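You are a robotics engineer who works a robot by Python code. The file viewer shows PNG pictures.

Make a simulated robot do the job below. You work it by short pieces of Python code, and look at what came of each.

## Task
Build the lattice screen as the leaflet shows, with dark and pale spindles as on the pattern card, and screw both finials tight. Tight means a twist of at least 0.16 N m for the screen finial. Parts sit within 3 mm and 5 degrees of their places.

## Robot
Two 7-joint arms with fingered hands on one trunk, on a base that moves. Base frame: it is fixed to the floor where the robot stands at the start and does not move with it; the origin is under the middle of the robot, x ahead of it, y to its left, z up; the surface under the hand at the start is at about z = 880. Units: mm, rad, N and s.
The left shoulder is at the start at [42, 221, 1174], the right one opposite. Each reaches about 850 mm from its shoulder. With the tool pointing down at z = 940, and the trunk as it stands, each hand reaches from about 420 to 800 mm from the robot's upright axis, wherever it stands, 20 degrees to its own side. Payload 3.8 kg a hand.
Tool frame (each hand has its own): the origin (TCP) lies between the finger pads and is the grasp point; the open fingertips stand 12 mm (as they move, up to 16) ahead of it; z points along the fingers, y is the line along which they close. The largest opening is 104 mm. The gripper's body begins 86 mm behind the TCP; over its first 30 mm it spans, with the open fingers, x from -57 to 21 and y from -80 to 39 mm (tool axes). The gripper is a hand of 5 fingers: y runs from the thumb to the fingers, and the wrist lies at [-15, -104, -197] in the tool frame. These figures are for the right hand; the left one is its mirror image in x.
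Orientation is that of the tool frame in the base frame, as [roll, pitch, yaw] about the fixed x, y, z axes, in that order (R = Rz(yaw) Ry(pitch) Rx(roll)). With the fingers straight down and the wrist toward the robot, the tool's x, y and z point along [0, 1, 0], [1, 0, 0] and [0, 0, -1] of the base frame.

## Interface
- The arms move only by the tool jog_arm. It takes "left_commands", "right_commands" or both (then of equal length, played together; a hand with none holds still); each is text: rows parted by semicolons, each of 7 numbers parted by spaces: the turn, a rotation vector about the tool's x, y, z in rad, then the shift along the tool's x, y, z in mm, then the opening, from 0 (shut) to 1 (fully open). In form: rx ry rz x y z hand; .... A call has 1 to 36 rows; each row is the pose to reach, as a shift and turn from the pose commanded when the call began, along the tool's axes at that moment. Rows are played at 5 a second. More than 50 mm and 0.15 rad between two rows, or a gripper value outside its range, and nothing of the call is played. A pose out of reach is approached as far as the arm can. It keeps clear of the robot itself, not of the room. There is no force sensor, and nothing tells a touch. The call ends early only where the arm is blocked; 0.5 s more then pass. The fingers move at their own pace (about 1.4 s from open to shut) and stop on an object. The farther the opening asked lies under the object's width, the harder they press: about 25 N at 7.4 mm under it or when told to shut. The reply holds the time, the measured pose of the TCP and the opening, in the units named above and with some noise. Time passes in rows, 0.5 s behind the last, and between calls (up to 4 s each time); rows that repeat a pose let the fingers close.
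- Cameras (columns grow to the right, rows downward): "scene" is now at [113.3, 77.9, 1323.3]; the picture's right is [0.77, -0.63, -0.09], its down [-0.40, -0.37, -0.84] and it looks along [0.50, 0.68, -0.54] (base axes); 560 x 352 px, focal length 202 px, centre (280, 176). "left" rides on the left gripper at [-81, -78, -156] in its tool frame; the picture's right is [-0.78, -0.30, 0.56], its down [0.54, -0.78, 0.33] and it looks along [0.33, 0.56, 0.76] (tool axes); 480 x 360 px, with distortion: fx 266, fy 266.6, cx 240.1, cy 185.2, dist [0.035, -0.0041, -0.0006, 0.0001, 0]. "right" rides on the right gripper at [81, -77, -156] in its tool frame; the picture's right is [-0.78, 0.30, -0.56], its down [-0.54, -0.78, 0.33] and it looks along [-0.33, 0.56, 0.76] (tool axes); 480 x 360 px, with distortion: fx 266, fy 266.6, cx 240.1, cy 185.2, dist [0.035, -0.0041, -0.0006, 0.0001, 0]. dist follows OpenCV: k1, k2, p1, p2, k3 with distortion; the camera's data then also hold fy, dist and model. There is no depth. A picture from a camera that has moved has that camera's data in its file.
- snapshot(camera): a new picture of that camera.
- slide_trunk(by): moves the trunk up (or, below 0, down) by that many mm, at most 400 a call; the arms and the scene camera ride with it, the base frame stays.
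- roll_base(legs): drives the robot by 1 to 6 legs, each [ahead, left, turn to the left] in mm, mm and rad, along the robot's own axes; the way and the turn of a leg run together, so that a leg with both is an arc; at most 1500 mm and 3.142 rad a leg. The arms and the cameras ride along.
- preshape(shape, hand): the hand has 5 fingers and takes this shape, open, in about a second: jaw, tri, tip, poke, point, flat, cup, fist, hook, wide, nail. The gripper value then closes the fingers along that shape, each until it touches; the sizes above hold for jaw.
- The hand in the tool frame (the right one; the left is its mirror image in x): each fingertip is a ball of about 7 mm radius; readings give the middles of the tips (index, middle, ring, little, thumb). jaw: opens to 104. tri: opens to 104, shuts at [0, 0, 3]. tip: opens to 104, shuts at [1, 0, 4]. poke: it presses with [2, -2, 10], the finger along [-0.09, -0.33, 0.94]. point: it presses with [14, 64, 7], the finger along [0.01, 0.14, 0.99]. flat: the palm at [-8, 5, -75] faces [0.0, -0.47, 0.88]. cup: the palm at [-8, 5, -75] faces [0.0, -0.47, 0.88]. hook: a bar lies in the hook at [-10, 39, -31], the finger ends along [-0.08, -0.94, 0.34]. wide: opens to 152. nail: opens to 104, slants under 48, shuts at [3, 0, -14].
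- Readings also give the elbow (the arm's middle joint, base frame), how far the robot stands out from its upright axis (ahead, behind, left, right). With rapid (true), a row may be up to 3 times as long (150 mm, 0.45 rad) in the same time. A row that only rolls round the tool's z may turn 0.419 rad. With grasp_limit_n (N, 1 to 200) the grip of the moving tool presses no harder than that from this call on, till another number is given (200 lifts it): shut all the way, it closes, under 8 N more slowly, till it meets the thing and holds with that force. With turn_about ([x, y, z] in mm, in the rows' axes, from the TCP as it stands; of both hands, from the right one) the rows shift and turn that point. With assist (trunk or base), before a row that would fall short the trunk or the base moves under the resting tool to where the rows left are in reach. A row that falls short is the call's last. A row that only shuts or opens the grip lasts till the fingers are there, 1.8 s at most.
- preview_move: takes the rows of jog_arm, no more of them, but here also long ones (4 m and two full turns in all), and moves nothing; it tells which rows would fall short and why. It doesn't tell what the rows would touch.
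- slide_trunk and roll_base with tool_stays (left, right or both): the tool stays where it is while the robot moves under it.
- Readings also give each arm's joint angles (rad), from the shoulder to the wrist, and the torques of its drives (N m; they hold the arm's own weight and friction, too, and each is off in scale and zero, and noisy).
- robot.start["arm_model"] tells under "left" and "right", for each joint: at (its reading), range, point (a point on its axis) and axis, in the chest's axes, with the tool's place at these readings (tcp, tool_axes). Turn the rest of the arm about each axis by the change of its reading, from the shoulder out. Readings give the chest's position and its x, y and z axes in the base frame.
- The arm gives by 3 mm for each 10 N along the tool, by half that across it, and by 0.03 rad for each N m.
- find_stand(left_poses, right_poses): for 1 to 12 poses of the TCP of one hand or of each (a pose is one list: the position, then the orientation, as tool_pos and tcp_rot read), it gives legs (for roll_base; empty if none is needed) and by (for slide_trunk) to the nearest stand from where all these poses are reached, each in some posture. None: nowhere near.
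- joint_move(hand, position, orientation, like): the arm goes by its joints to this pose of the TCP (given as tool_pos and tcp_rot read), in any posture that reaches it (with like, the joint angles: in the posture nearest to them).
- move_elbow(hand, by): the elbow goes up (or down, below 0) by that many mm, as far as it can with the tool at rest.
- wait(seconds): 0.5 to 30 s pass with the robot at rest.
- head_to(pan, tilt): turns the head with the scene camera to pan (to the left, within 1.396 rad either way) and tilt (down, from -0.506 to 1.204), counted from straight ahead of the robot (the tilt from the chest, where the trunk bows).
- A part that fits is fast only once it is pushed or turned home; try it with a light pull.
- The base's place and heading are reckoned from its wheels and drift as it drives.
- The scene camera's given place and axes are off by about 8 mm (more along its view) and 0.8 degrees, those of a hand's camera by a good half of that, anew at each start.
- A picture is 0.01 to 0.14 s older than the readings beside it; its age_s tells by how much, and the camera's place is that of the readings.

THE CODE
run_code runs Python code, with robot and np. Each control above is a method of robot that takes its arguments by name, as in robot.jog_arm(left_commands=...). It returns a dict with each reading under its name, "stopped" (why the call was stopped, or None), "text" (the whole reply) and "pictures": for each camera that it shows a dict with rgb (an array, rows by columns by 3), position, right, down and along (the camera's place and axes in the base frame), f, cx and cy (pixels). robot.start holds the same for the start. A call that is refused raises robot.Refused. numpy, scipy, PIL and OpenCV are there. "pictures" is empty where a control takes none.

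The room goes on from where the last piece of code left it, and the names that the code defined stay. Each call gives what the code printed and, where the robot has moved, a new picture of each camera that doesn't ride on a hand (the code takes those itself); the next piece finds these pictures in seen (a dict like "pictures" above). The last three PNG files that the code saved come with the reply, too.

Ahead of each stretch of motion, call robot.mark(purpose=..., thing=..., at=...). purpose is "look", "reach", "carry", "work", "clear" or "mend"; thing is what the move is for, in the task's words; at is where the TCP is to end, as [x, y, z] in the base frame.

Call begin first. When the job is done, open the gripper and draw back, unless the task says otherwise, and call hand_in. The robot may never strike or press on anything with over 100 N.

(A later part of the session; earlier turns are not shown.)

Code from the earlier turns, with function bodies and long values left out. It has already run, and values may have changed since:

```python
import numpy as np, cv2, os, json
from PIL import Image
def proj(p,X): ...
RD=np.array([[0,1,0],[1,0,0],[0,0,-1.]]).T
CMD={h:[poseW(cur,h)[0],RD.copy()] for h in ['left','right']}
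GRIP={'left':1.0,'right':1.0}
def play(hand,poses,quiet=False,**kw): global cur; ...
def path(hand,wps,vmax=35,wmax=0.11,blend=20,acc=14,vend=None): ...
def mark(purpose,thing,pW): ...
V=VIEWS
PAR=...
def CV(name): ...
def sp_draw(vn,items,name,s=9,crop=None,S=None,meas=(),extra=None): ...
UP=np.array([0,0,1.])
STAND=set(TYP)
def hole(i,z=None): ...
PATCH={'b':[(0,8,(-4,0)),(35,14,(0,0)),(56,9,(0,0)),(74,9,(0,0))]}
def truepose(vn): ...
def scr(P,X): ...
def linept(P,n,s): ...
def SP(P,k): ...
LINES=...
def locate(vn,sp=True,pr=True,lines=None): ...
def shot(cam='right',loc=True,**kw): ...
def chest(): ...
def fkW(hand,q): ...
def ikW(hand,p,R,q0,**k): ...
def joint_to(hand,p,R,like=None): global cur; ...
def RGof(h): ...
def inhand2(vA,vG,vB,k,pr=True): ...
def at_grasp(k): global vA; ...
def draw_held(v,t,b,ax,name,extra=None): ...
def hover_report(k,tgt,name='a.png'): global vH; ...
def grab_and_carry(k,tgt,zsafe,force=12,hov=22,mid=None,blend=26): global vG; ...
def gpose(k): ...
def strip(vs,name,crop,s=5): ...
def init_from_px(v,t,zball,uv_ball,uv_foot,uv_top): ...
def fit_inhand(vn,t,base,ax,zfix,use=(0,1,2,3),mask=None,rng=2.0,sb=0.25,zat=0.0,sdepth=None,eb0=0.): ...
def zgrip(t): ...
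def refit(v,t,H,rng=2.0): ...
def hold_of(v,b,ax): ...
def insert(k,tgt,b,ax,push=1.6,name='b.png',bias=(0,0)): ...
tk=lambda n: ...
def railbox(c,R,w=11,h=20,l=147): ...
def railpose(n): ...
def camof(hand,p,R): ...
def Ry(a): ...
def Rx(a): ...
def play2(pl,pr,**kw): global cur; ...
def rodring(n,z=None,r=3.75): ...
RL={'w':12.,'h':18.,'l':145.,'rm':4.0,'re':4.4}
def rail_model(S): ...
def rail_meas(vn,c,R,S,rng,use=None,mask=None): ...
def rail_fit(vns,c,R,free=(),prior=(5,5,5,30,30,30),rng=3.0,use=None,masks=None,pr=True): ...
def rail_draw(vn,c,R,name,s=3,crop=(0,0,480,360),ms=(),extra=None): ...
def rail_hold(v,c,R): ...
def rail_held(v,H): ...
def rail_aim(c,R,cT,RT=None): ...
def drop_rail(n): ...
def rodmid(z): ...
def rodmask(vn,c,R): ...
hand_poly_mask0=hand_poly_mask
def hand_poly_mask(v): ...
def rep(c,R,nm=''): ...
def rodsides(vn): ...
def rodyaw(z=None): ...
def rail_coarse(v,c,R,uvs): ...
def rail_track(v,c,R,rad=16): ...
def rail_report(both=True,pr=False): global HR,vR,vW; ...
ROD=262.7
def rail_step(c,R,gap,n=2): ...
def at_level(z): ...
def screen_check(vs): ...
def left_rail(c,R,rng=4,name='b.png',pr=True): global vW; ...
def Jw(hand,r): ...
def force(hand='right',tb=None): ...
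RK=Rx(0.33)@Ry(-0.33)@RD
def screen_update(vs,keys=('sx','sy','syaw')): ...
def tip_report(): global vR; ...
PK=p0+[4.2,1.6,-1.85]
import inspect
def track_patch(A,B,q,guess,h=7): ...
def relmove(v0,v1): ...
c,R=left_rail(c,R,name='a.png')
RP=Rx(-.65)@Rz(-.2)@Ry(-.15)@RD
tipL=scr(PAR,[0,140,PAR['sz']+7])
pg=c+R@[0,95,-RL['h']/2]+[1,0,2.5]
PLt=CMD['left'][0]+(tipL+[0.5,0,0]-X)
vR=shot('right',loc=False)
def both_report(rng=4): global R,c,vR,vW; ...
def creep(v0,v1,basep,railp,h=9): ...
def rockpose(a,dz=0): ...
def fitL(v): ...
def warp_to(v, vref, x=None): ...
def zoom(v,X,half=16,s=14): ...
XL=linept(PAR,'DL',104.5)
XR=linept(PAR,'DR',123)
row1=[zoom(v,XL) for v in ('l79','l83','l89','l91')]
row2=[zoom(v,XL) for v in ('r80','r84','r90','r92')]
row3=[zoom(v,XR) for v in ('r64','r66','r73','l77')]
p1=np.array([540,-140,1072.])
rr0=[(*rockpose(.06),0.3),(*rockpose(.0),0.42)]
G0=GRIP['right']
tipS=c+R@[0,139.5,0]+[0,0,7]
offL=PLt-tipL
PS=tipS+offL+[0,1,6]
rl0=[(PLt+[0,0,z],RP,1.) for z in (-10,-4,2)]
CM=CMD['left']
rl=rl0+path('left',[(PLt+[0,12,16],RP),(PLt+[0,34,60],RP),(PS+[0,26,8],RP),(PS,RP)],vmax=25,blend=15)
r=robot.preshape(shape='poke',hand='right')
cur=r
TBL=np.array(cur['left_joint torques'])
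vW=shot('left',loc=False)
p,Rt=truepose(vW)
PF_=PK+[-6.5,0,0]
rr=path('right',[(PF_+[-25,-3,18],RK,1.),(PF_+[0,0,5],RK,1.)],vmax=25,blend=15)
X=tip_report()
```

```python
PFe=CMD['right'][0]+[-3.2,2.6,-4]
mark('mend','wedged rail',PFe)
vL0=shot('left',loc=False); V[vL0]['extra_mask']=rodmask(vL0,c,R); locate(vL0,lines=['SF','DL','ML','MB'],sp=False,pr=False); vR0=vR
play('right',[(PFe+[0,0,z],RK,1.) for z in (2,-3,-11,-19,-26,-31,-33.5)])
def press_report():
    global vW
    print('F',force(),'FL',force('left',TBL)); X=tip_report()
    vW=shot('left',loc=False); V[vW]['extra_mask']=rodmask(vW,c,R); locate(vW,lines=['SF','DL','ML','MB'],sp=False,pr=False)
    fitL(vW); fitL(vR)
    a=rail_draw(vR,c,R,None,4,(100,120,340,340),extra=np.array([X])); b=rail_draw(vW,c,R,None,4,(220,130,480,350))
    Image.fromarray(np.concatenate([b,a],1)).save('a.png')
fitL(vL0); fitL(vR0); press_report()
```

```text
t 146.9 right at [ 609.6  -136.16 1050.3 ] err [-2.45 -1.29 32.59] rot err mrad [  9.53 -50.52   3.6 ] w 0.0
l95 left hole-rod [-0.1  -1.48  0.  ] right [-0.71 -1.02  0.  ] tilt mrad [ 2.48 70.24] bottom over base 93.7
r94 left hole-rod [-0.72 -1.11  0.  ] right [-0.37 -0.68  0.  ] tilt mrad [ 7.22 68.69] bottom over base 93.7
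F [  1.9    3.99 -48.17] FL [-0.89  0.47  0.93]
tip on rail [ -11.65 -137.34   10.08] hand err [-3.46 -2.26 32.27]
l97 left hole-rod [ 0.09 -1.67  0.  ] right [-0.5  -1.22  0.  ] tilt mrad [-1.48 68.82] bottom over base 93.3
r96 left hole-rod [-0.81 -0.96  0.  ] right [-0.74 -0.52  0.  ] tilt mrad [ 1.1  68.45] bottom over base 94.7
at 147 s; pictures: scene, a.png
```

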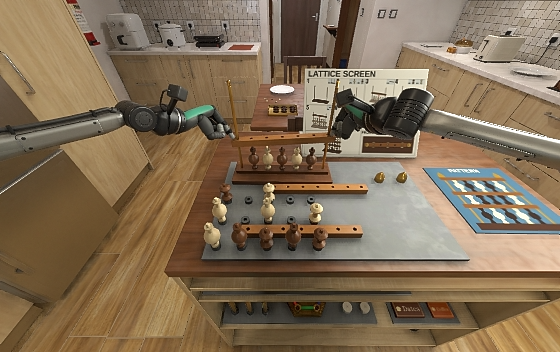

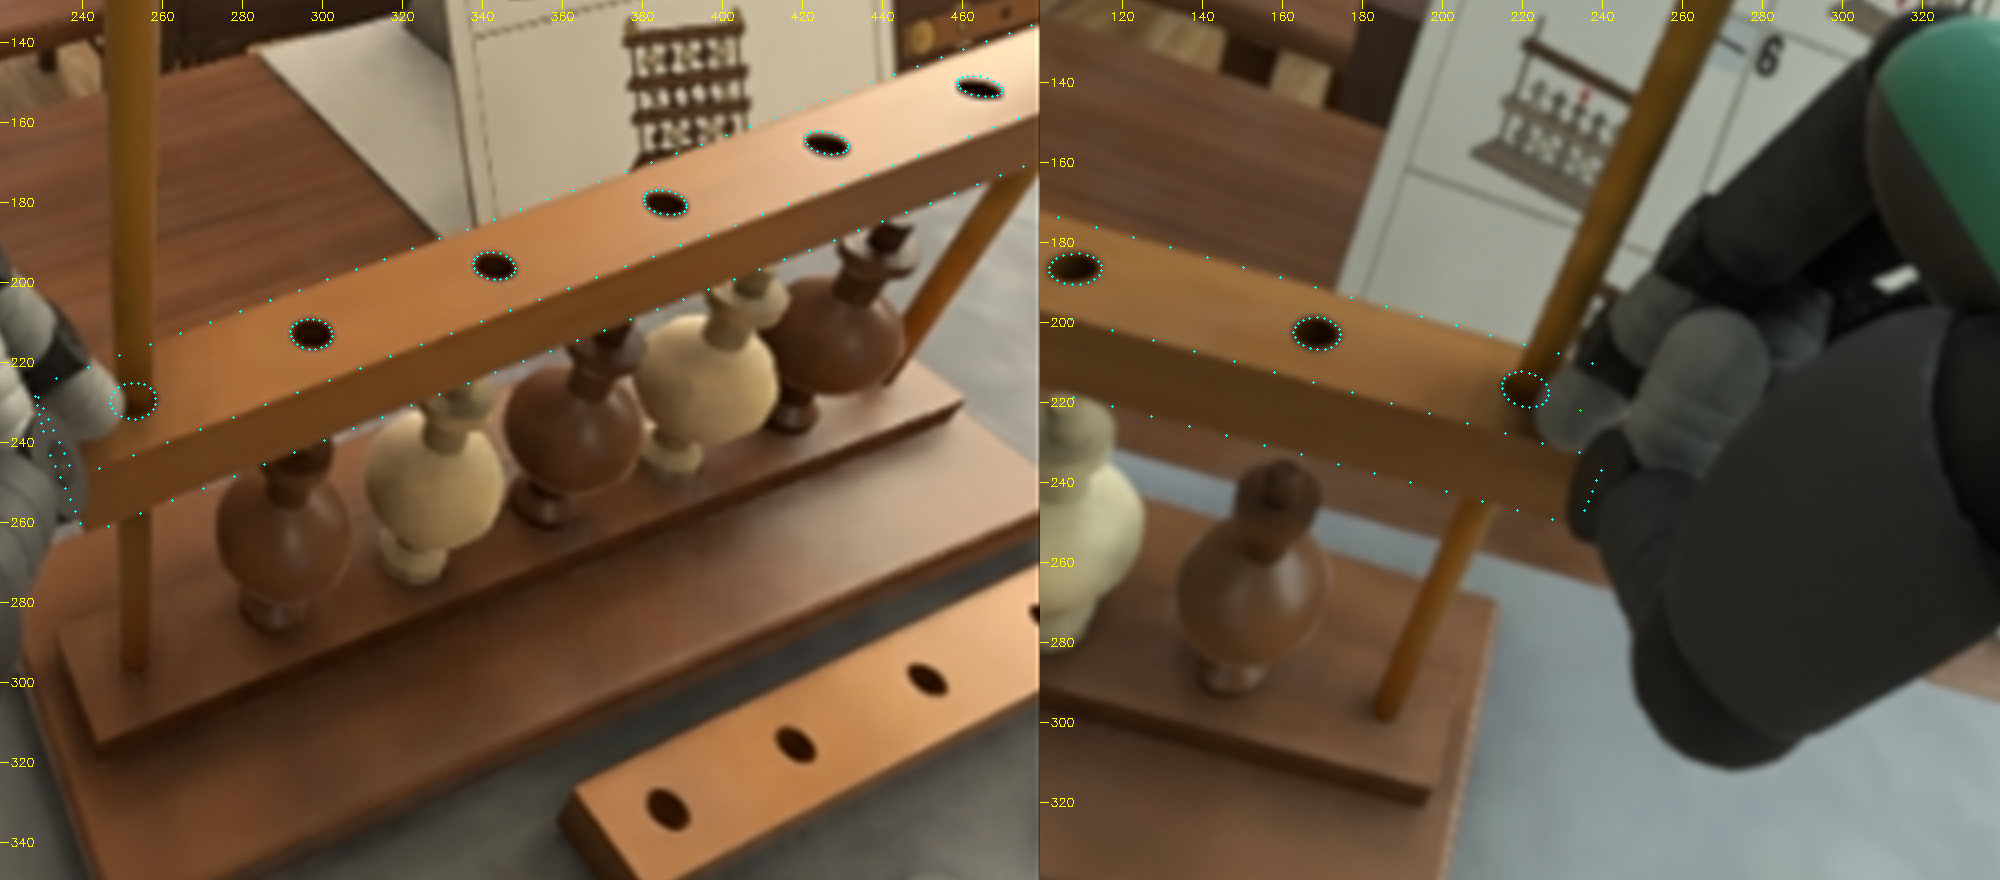

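```python
vLf,vRf=vW,vR
PBe=PFe+[21,-1.0,0]
mark('mend','wedged rail',PBe)
rows=[(PFe+[0,0,z],RK,1.) for z in (-24,-11,0)]+[(PFe+[2,-2,6],RK,1.),(PFe+[10,-4,8],RK,1.),(PBe+[-2,-1,6],RK,1.),(PBe+[0,0,3],RK,1.)]+[(PBe+[0,0,z],RK,1.) for z in (-3,-11,-19,-26,-31,-33.5)]
play('right',rows)
press_report(); vLb,vRb=vW,vR
```

```text
t 149.7 right at [ 631.91 -134.67 1047.3 ] err [-1.13  1.19 29.59] rot err mrad [ 12.33 -34.43   7.14] w 0.0
F [ -1.7    1.   -39.45] FL [-1.31  0.88  0.98]
tip on rail [   9.57 -134.97    4.82] hand err [-2.39  1.53 27.93]
l99 left hole-rod [ 0.25 -1.82  0.  ] right [-0.65 -1.45  0.  ] tilt mrad [10.37 64.37] bottom over base 93.2
r98 left hole-rod [-1.17  1.62  0.  ] right [-0.71  1.91  0.  ] tilt mrad [13.11 59.93] bottom over base 94.8
at 150 s; pictures: scene, a.png
```

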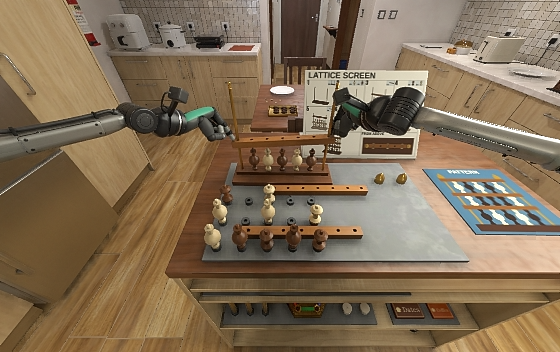

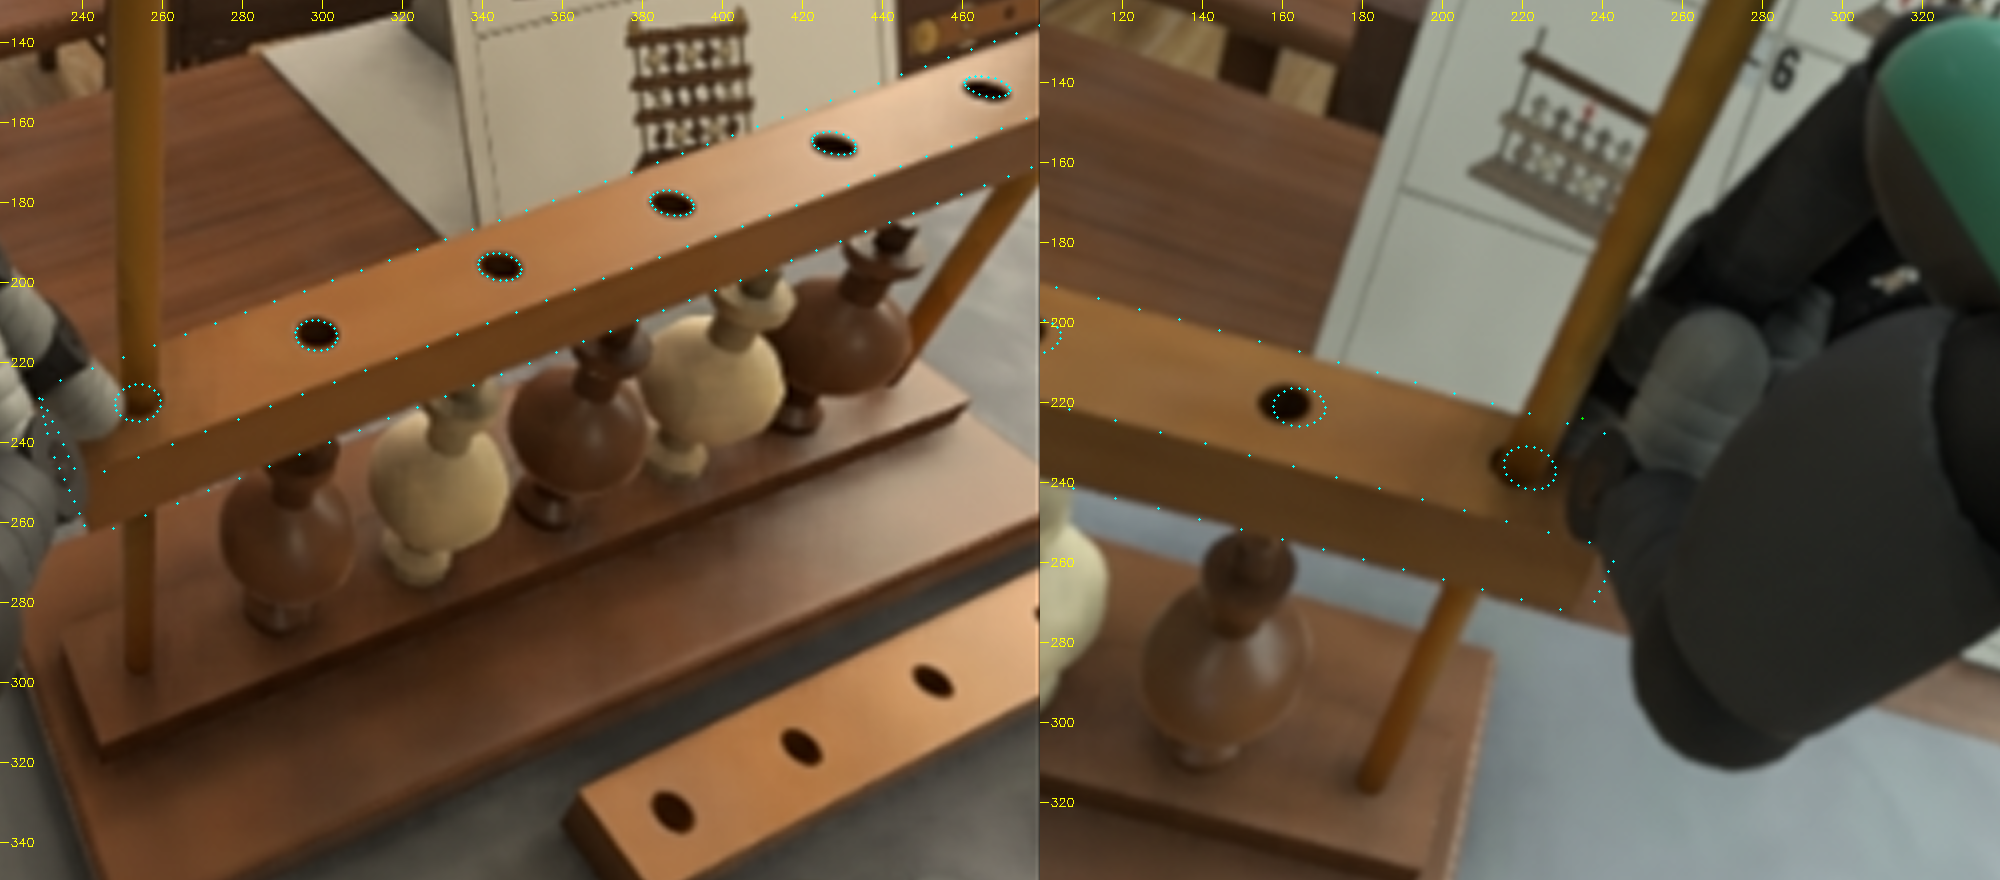

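```python
bp=[linept(PAR,'DL',0),linept(PAR,'DL',ROD-14),linept(PAR,'DR',2),scr(PAR,[-16,146,PAR['sz']]),scr(PAR,[-16,-146,PAR['sz']])]+[hole(i)+[0,0,3] for i in (1,2,3,4,5)]+[hole(i)+[0,0,38] for i in (1,2,3,4,5)]+[hole(5)+[0,0,72]]
rp=[c+R@[0,y,0] for y in (88,44,0,-44,-88)]
for a,b in (('l95','l97'),('l97','l99'),('l93','l95')): creep(a,b,bp,rp,7)
def warp2(v,vref,crop,s):
    ys=np.array([150,150,-120,-120.]); zs=np.array([0,120,0,120.])
    P=np.array([scr(PAR,[0,y,PAR['sz']+z]) for y,z in zip(ys,zs)])
    H=cv2.getPerspectiveTransform(proj(CV(v),P).astype(np.float32),proj(CV(vref),P).astype(np.float32))
    S=np.array([[s,0,-crop[0]*s],[0,s,-crop[1]*s],[0,0,1.]])
    return cv2.warpPerspective(V[v]['rgb'],S@H,(s*(crop[2]-crop[0]),s*(crop[3]-crop[1])),flags=cv2.INTER_CUBIC)
cr=(225,130,480,320)
a,b=warp2('l97','l97',cr,6),warp2('l99','l97',cr,6); d=np.clip(128+4*(a.astype(int)-b),0,255).astype(np.uint8)
Image.fromarray(d).save('a.png')
Image.fromarray(cv2.resize(V[vR]['rgb'][150:300,150:300],None,fx=7,fy=7,interpolation=cv2.INTER_CUBIC)).save('b.png')
print(cur['right_fingertips'])
```

```text
l95 l97 base dz [-0.21  0.   -0.36  0.18  0.07  0.07  0.51  0.08  0.04 -0.46 -0.1  -0.35 -0.03 -0.57 -0.34  0.16] 
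   rail dz [ 0.06  0.07 -0.15 -0.16 -0.26]
l97 l99 base dz [ 0.21  0.    0.17 -0.27 -0.13  0.29 -0.13 -0.08 -0.18  0.17 -0.04  0.12 -0.1   0.13  0.07 -0.26] 
   rail dz [ 0.41  0.23  0.04 -0.16 -0.31]
l93 l95 base dz [ 0.16 -0.    0.1  -0.4   0.09 -0.    0.14 -0.02 -0.06 -0.14  0.03 -0.23 -0.1  -0.04  0.09  0.01] 
   rail dz [ 0.1   0.05  0.01 -0.01 -0.03]
[[1.4, 1.2, 2.7], [-8.6, -3.6, -46.5], [-25.0, -7.9, -54.7], [-37.3, -9.6, -62.9], [6.0, -3.5, -41.1]]
at 150 s; pictures: a.png, b.png
```

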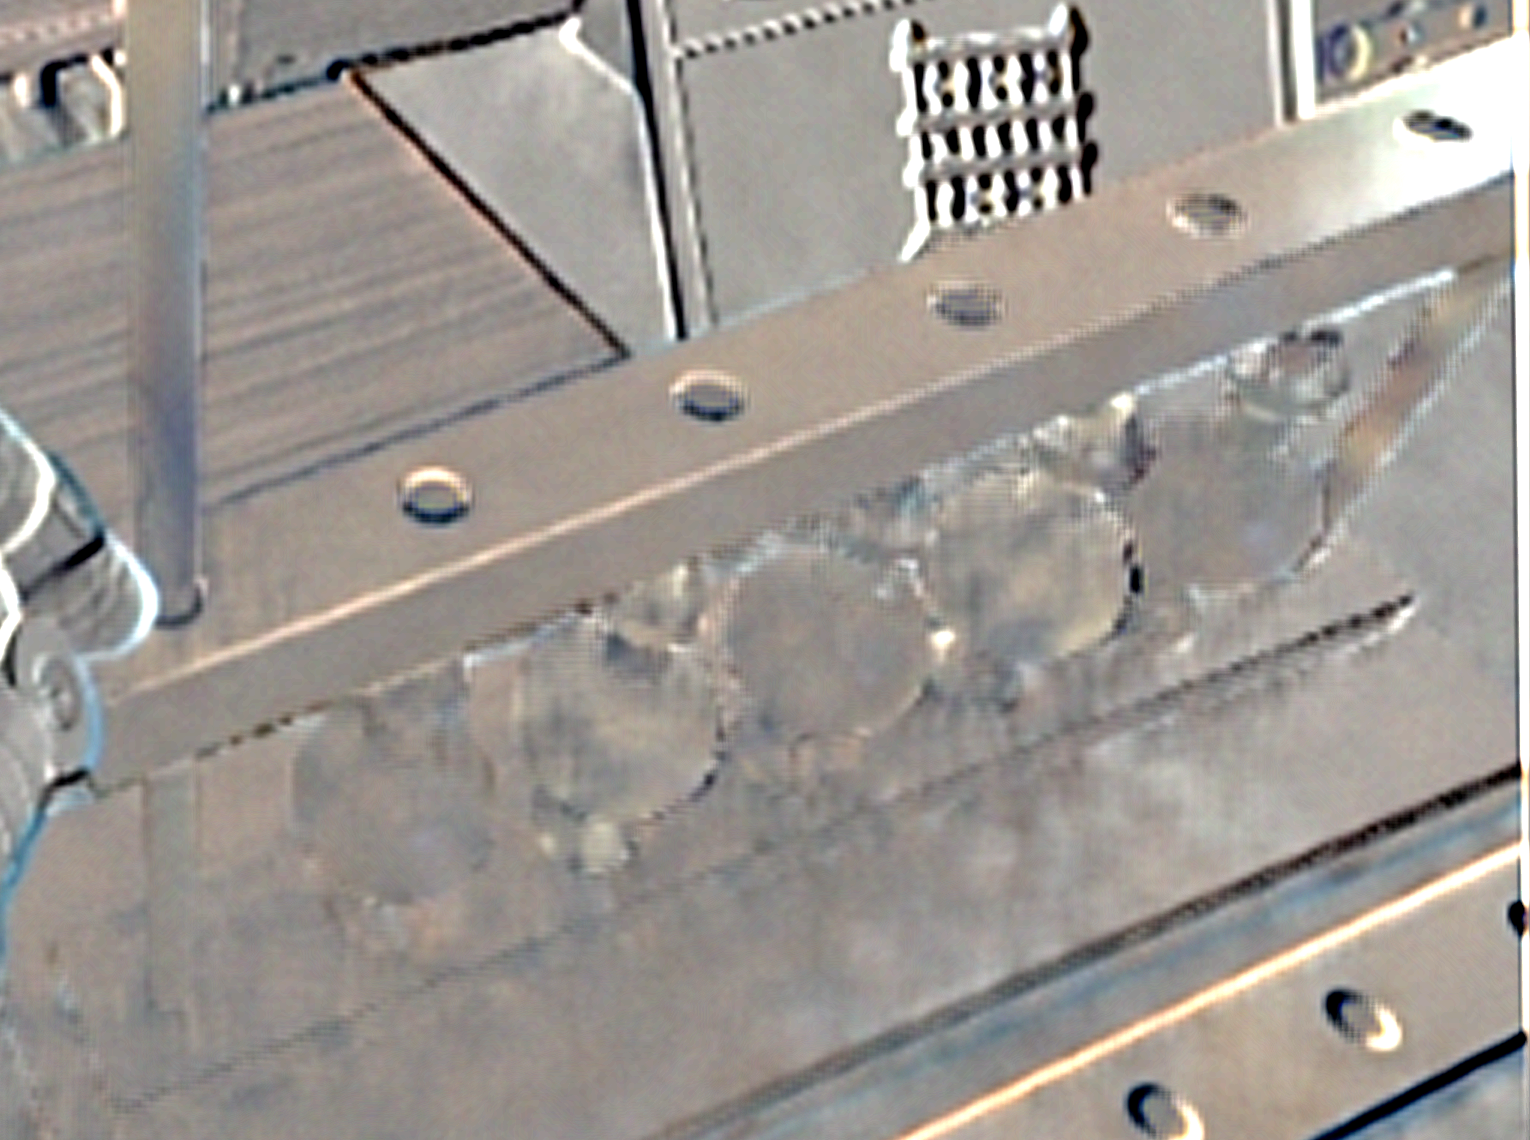

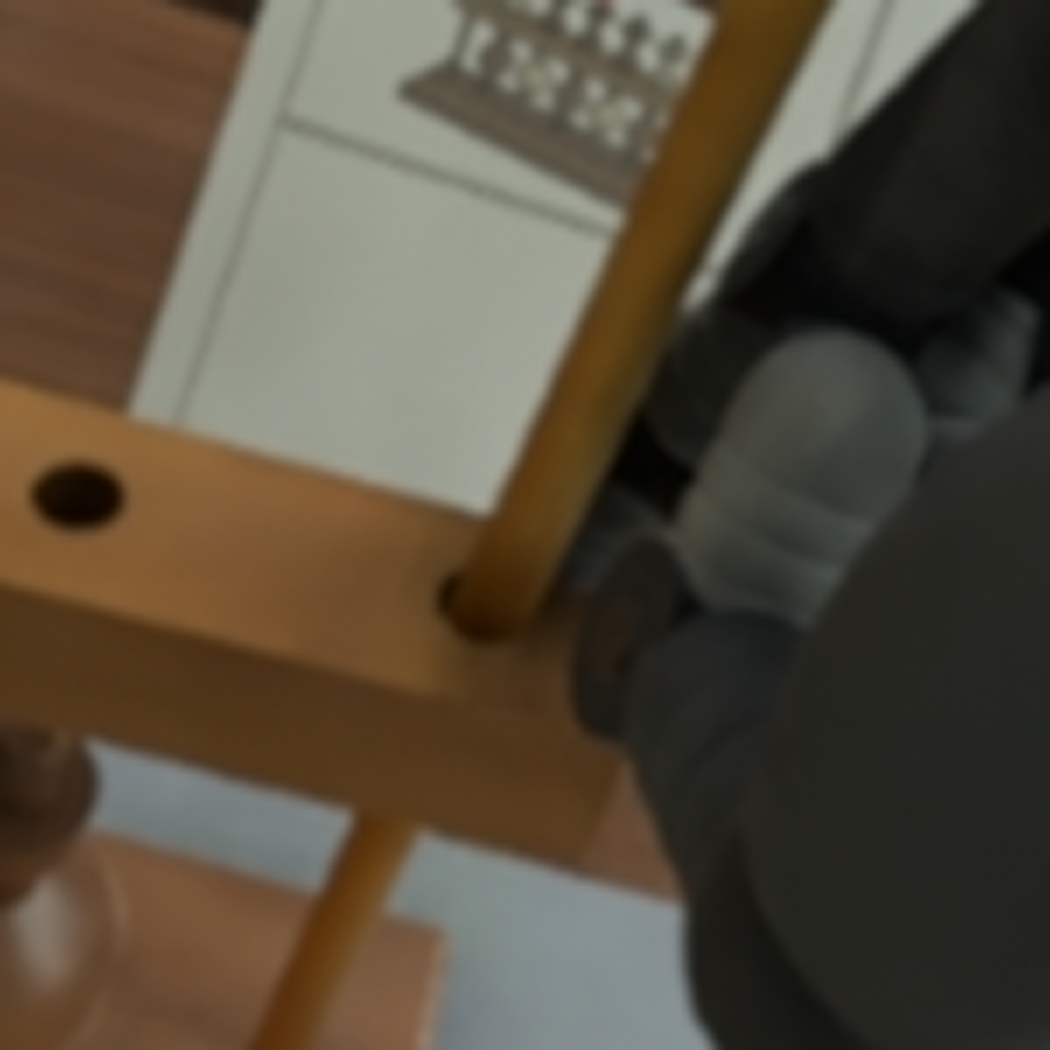

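```python
PBe0=PBe.copy(); PBe=PFe+[18.5,-1.5,0]
def edge_press(P0,P1,depth=33.5):
    rows=[(P0+[0,0,z],RK,1.) for z in (-22,-10,0)]+[(P0*.9+P1*.1+[0,-1.5,5],RK,1.),((P0+P1)/2+[0,-4,7],RK,1.),(P0*.1+P1*.9+[0,-1,5],RK,1.),(P1+[0,0,2],RK,1.)]+[(P1+[0,0,-z*depth/33.5],RK,1.) for z in (4,11,18,24,29,33.5)]
    mark('mend','wedged rail',P1); play('right',rows)
edge_press(PBe0,PFe)
vprev=vW
press_report(); creep(vprev,vW,bp,rp,7); creep('l97',vW,bp,rp,7);
```

```text
t 152.9 right at [ 612.01 -135.69 1019.  ] err [-0.03 -0.82  1.29] rot err mrad [-1.   -0.56  4.01] w 0.0
F [-1.63 -0.95 -0.09] FL [ 1.54 -0.22 -0.57]
tip on rail [ -11.77 -133.35  -24.3 ] hand err [-1.5  -0.4  -0.63]
l101 left hole-rod [-1.91  0.94  0.  ] right [-2.83  0.79  0.  ] tilt mrad [34.06 10.62] bottom over base 93.1
r100 left hole-rod [-0.14 -1.34  0.  ] right [-0.26 -0.72  0.  ] tilt mrad [-7.15 78.77] bottom over base 94.3
l99 l101 base dz [ 2.03  0.01 -0.17  2.83 -0.2  -0.51  1.92  1.37  0.39 -0.23 -2.05 -6.63 -0.6  -7.19 -4.18 -9.92] 
   rail dz [  3.56  -1.97   0.17  -4.38 -69.92]
l97 l101 base dz [ 1.69  0.01  0.23  2.06 -0.35 -0.57  1.24  1.09  0.08  0.07 -2.78 -6.98 -1.26 -6.81 -3.91 -9.92] 
   rail dz [1.67 1.29 0.06 9.16 4.95]
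at 153 s; pictures: scene, a.png
```

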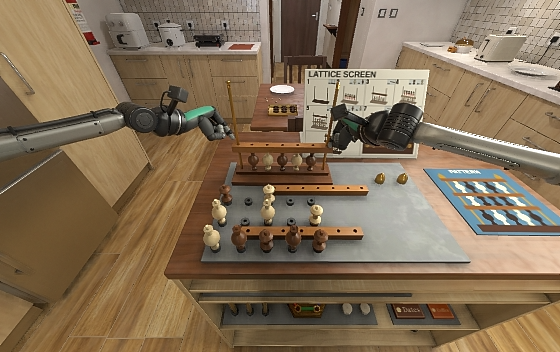

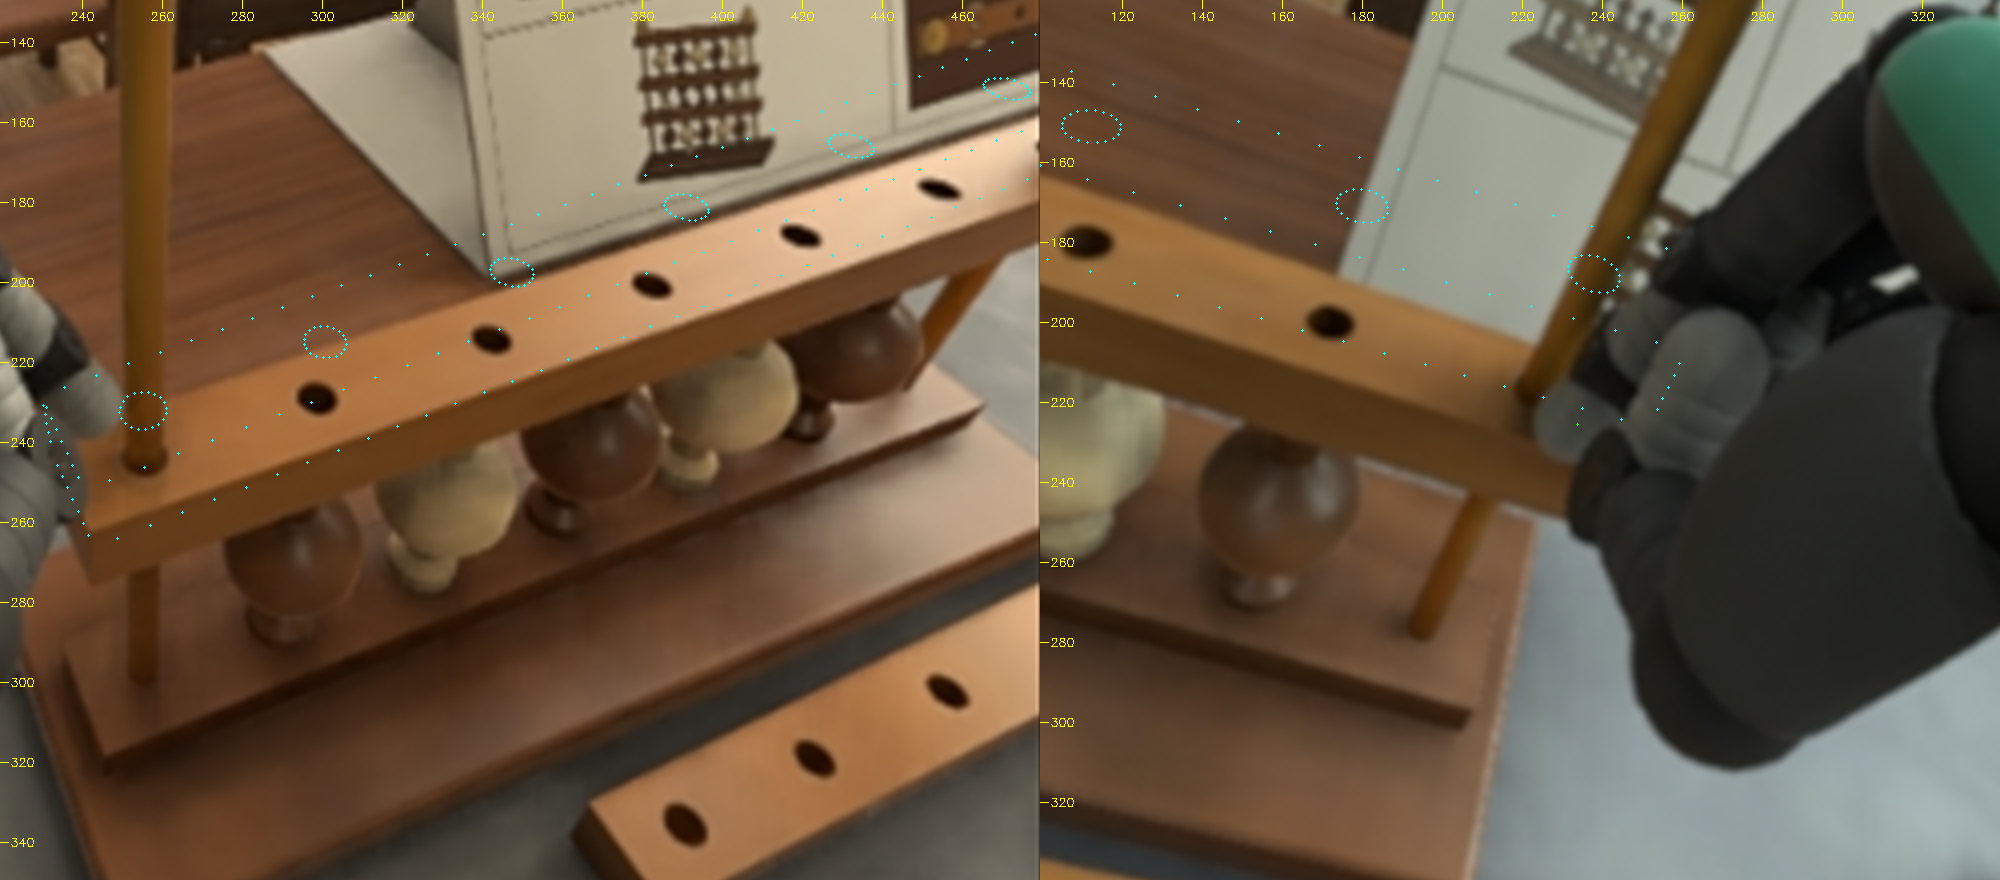

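```python
c=rodmid(80)+[0,0,0]; c[2]=PAR['sz']+70+RL['h']; R=rodyaw()
vW=shot('left',loc=False); V[vW]['extra_mask']=rodmask(vW,c,R); locate(vW,lines=['SF','DL','DR','ML','MB'],sp=False)
vR=shot('right',loc=False); V[vR]['extra_mask']=rodmask(vR,c,R); locate(vR,lines=['SF','DR'],sp=False)
c1,R1_=fitL(vW); fitL(vR)
(c,R,S),ms=rail_fit([vW,vR],c1,R1_,rng=2.5,prior=(1,1,10,80,20,5)); rep(c,R,'both')
a=rail_draw(vR,c,R,None,4,(100,120,340,340)); b=rail_draw(vW,c,R,None,4,(220,130,480,350))
Image.fromarray(np.concatenate([b,a],1)).save('a.png')
vS=shot('scene',loc=False); Image.fromarray(cv2.resize(V[vS]['rgb'][120:200,215:355],None,fx=9,fy=9,interpolation=cv2.INTER_CUBIC)).save('b.png')
```

```text
l102 n 17 med 0.10 [ 1.53 -2.04  0.72  0.03  0.56  0.35] out []
r103 n 8 med 0.06 [-1.41  0.72 -2.26 -0.1  -1.16 -0.53] out []
l102 left hole-rod [-0.41 -0.22  0.  ] right [ 0.52 -0.39  0.  ] tilt mrad [ 5.18 -1.2 ] bottom over base 69.6
r103 left hole-rod [-0.31  0.69  0.  ] right [0.55 0.52 0.  ] tilt mrad [ 1.53 -0.1 ] bottom over base 70.5
rail fit [-0.45  0.81  1.09  3.75  3.25  4.95] sd [0.07 0.05 0.08 1.28 4.45 1.  ] n [234, 132] med 0.20
both left hole-rod [-1.56  0.66  0.  ] right [0.64 0.49 0.  ] tilt mrad [ 8.44 -4.92] bottom over base 70.7
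at 153 s; pictures: a.png, b.png
```

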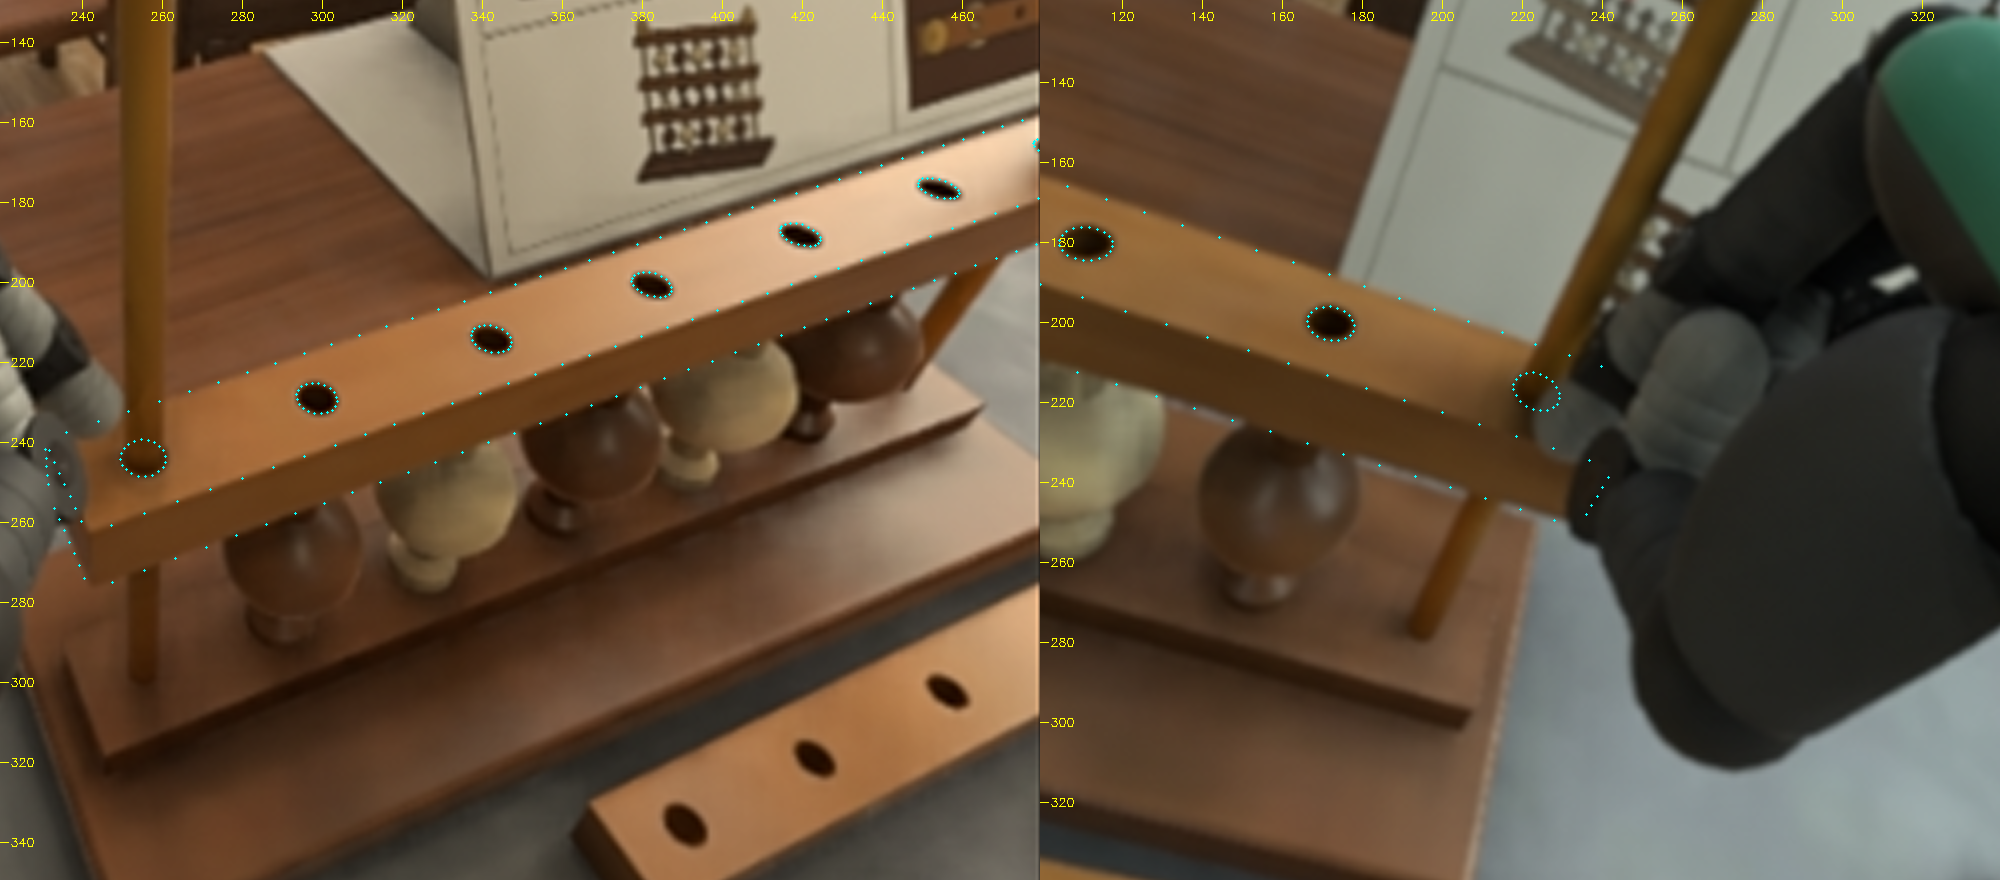

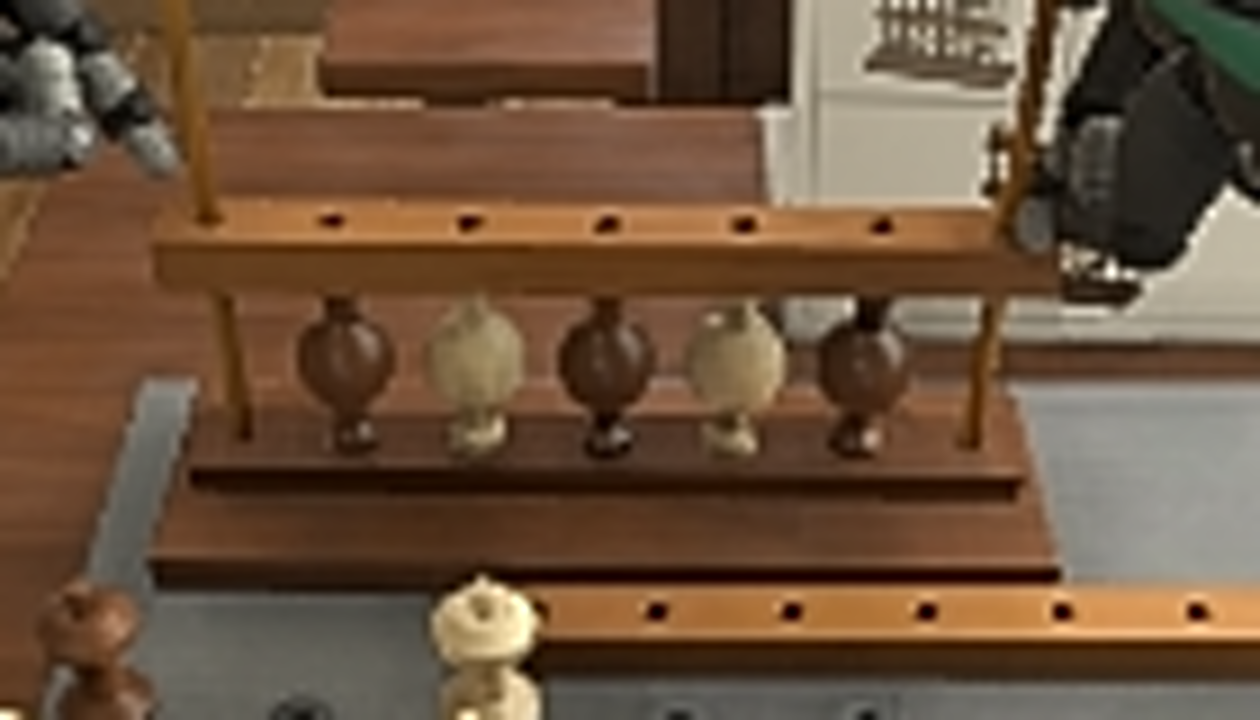

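```python
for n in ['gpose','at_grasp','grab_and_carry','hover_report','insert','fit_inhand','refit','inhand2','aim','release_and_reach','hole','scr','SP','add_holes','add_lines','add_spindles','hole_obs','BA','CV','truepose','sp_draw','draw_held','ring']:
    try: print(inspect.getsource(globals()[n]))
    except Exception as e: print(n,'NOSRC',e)
print(PATCH if not isinstance(PATCH,dict) else {k:np.shape(v) for k,v in PATCH.items()})
print(STAND, LINES)
```

```text
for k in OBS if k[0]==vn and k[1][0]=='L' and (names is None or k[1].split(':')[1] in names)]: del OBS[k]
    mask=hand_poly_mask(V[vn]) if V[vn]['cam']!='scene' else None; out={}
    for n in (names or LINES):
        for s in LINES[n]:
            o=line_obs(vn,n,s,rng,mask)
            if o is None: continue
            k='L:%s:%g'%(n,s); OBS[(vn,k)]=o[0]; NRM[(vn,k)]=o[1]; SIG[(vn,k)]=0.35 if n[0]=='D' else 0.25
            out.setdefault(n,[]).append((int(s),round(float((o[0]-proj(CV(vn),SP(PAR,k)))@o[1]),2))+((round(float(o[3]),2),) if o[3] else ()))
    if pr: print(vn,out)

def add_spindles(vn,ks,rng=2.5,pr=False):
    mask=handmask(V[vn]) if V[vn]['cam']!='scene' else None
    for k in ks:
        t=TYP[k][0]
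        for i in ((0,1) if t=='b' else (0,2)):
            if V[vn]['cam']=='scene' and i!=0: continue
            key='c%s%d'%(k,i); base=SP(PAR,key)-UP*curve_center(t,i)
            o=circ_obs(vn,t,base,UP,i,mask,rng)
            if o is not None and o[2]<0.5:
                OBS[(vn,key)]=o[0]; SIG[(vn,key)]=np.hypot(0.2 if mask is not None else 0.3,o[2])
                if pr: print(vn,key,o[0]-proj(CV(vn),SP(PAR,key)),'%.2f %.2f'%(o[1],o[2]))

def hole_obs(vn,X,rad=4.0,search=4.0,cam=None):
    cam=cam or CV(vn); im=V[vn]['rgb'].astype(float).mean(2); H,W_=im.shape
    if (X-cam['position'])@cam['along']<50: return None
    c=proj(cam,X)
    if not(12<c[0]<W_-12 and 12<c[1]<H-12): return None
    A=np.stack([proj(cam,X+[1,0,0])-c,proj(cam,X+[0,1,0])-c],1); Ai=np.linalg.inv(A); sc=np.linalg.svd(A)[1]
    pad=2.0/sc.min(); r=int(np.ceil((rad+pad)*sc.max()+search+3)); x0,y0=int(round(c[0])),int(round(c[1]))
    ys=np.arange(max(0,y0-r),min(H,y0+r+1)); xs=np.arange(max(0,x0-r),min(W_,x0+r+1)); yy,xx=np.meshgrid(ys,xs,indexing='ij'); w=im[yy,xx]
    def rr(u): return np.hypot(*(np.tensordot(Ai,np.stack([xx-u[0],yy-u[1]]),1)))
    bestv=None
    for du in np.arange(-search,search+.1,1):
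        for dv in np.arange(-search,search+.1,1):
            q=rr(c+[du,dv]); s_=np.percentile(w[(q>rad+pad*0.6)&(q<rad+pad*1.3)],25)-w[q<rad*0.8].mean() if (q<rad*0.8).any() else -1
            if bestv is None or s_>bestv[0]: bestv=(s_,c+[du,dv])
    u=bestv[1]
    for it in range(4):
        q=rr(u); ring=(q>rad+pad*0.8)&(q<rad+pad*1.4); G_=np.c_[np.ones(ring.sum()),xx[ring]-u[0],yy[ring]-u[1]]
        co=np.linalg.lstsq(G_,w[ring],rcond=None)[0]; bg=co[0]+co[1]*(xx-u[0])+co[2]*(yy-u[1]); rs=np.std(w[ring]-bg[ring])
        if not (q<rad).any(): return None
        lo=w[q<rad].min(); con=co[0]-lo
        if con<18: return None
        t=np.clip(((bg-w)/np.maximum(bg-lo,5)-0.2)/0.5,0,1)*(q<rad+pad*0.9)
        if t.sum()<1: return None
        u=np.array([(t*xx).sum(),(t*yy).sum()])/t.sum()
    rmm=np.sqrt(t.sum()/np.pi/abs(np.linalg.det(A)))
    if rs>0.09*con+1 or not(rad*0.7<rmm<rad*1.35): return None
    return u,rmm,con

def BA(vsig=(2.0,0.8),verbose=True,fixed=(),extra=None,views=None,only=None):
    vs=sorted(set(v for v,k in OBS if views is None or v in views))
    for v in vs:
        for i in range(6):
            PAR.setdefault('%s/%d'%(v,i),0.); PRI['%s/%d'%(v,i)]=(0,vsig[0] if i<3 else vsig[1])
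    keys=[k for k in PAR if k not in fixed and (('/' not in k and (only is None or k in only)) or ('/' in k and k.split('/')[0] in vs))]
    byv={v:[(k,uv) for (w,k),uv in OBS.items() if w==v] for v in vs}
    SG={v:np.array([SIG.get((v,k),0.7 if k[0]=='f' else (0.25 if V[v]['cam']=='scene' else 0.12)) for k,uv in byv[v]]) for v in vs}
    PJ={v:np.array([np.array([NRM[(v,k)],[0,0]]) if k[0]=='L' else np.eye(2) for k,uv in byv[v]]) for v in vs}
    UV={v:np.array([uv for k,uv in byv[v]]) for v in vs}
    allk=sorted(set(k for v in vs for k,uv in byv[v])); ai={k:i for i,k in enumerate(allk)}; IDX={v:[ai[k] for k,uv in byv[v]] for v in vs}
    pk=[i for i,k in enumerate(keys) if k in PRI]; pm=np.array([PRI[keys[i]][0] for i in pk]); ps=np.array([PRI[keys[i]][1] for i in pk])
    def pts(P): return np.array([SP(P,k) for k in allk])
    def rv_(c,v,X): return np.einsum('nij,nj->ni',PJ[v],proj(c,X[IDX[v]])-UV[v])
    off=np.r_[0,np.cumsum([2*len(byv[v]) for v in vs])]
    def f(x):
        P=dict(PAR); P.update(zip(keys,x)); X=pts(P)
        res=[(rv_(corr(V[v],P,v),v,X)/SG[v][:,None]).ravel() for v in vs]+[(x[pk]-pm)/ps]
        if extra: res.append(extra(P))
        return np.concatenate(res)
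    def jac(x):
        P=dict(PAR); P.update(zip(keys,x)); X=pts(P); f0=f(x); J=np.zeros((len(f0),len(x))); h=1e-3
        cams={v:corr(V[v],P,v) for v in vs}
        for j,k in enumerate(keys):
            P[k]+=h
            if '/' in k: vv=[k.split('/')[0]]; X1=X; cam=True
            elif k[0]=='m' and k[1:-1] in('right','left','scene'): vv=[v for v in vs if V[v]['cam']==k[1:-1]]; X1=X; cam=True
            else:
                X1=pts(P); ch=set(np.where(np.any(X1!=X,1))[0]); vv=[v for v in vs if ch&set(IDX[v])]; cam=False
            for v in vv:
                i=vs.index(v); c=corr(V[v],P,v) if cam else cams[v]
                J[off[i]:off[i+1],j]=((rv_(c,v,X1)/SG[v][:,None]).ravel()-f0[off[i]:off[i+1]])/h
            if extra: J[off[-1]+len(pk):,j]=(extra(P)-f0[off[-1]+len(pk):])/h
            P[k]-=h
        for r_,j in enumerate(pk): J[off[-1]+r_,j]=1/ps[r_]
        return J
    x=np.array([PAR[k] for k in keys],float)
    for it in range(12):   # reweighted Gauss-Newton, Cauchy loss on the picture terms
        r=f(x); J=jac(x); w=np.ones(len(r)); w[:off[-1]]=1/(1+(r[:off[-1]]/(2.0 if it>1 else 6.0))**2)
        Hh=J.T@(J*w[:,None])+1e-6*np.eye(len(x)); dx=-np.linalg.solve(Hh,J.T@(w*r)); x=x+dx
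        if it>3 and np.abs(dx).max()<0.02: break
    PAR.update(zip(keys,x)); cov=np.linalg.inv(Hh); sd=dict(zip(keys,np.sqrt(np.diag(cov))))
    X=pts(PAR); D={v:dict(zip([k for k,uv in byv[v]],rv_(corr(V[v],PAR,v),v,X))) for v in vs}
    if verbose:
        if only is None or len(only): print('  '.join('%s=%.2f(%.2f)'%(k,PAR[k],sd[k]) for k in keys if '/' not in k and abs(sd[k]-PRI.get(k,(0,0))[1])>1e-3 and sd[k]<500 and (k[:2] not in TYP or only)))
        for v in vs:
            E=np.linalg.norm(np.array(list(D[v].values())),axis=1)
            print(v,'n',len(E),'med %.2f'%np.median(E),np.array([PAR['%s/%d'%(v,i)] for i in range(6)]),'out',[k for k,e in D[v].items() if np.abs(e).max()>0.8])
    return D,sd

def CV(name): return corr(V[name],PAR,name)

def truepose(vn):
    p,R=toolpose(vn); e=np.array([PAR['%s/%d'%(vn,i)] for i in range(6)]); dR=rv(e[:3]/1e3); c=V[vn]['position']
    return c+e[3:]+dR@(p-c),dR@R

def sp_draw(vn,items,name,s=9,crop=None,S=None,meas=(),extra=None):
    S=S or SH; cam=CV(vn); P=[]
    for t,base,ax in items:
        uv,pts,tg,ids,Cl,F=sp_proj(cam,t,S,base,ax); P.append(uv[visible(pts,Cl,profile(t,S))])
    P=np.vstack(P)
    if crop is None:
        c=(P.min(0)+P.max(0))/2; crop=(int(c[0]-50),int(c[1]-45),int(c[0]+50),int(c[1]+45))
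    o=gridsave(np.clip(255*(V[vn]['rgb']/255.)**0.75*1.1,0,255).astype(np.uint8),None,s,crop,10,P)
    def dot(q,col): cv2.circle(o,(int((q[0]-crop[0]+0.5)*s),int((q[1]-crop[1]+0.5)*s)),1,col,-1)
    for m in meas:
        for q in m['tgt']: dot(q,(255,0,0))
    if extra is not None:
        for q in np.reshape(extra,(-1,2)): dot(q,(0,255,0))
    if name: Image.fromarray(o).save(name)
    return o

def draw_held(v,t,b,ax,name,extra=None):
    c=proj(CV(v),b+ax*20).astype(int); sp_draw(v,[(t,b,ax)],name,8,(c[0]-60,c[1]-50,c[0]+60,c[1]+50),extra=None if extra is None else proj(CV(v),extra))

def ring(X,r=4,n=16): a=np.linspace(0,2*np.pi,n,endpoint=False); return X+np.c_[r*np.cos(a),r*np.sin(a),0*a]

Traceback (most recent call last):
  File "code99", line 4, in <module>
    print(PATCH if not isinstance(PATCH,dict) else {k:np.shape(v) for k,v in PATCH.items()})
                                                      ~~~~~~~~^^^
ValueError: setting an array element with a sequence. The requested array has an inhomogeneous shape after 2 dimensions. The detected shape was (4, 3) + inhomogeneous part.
at 153 s; pictures: none, as the robot has not moved
```

```python
cands=[]
for vn,v in V.items():
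    if v['cam']=='scene' or '%s/0'%vn not in PAR: continue
    for k in ('B0','C2','C4','A0','A2'):
        X=np.array([PAR[k+'x'],PAR[k+'y'],PAR['zh']+27]); cam=CV(vn); d=X-cam['position']
        if d@cam['along']<60: continue
        q=proj(cam,X)
        if 40<q[0]<440 and 40<q[1]<320 and not hand_poly_mask0(v)[int(q[1]),int(q[0])]: cands.append((np.linalg.norm(d),vn,k,q,np.degrees(np.arcsin(-d[2]/np.linalg.norm(d)))))
cands.sort(key=lambda a:a[0]); print([(round(a[0]),a[1],a[2],round(a[4])) for a in cands[:14]])
sel=cands[:4]+sorted(cands,key=lambda a:a[4])[:2]
ims=[]
for d,vn,k,q,el in sel:
    h=int(50*170/d); s=max(1,int(round(300/h)))
    o=sp_draw(vn,[('s',np.array([PAR[k+'x'],PAR[k+'y'],PAR['zh']]),UP)],None,s,(max(0,int(q[0])-h),max(0,int(q[1])-h),int(q[0])+h,int(q[1])+h)); ims.append(cv2.resize(o,(600,600)))
Image.fromarray(np.concatenate([np.concatenate(ims[:3],1),np.concatenate(ims[3:],1)],0)).save('a.png')
print({k:PAR[k] for k in PAR if k.startswith('z')}); print([(a[1],a[2],a[4]) for a in sel])
```

```text
[(170, 'l22', 'A0', 81), (170, 'l23', 'A0', 81), (186, 'r3', 'C2', 61), (186, 'r4', 'C2', 61), (187, 'r9', 'C4', 61), (187, 'r8', 'C4', 61), (193, 'l22', 'B0', 60), (193, 'l23', 'B0', 61), (195, 'r17', 'C2', 57), (196, 'r16', 'C2', 57), (228, 'r13', 'C4', 45), (228, 'r12', 'C4', 45), (232, 'r5', 'C2', 66), (255, 'r2', 'C2', 71)]
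{'zball': np.float64(932.427147025575), 'zcol': np.float64(967.3928105085182), 'zs1': np.float64(942.4410395294457), 'zs0': np.float64(907.202253583987), 'zh': np.float64(897.2453802129968)}
[('l22', 'A0', np.float64(81.36928447437019)), ('l23', 'A0', np.float64(81.44046873911775)), ('r3', 'C2', np.float64(60.612388939194155)), ('r4', 'C2', np.float64(60.60348399484286)), ('l91', 'A0', np.float64(26.693665740630713)), ('l87', 'A0', np.float64(26.742434418122077))]
at 153 s; pictures: a.png
```

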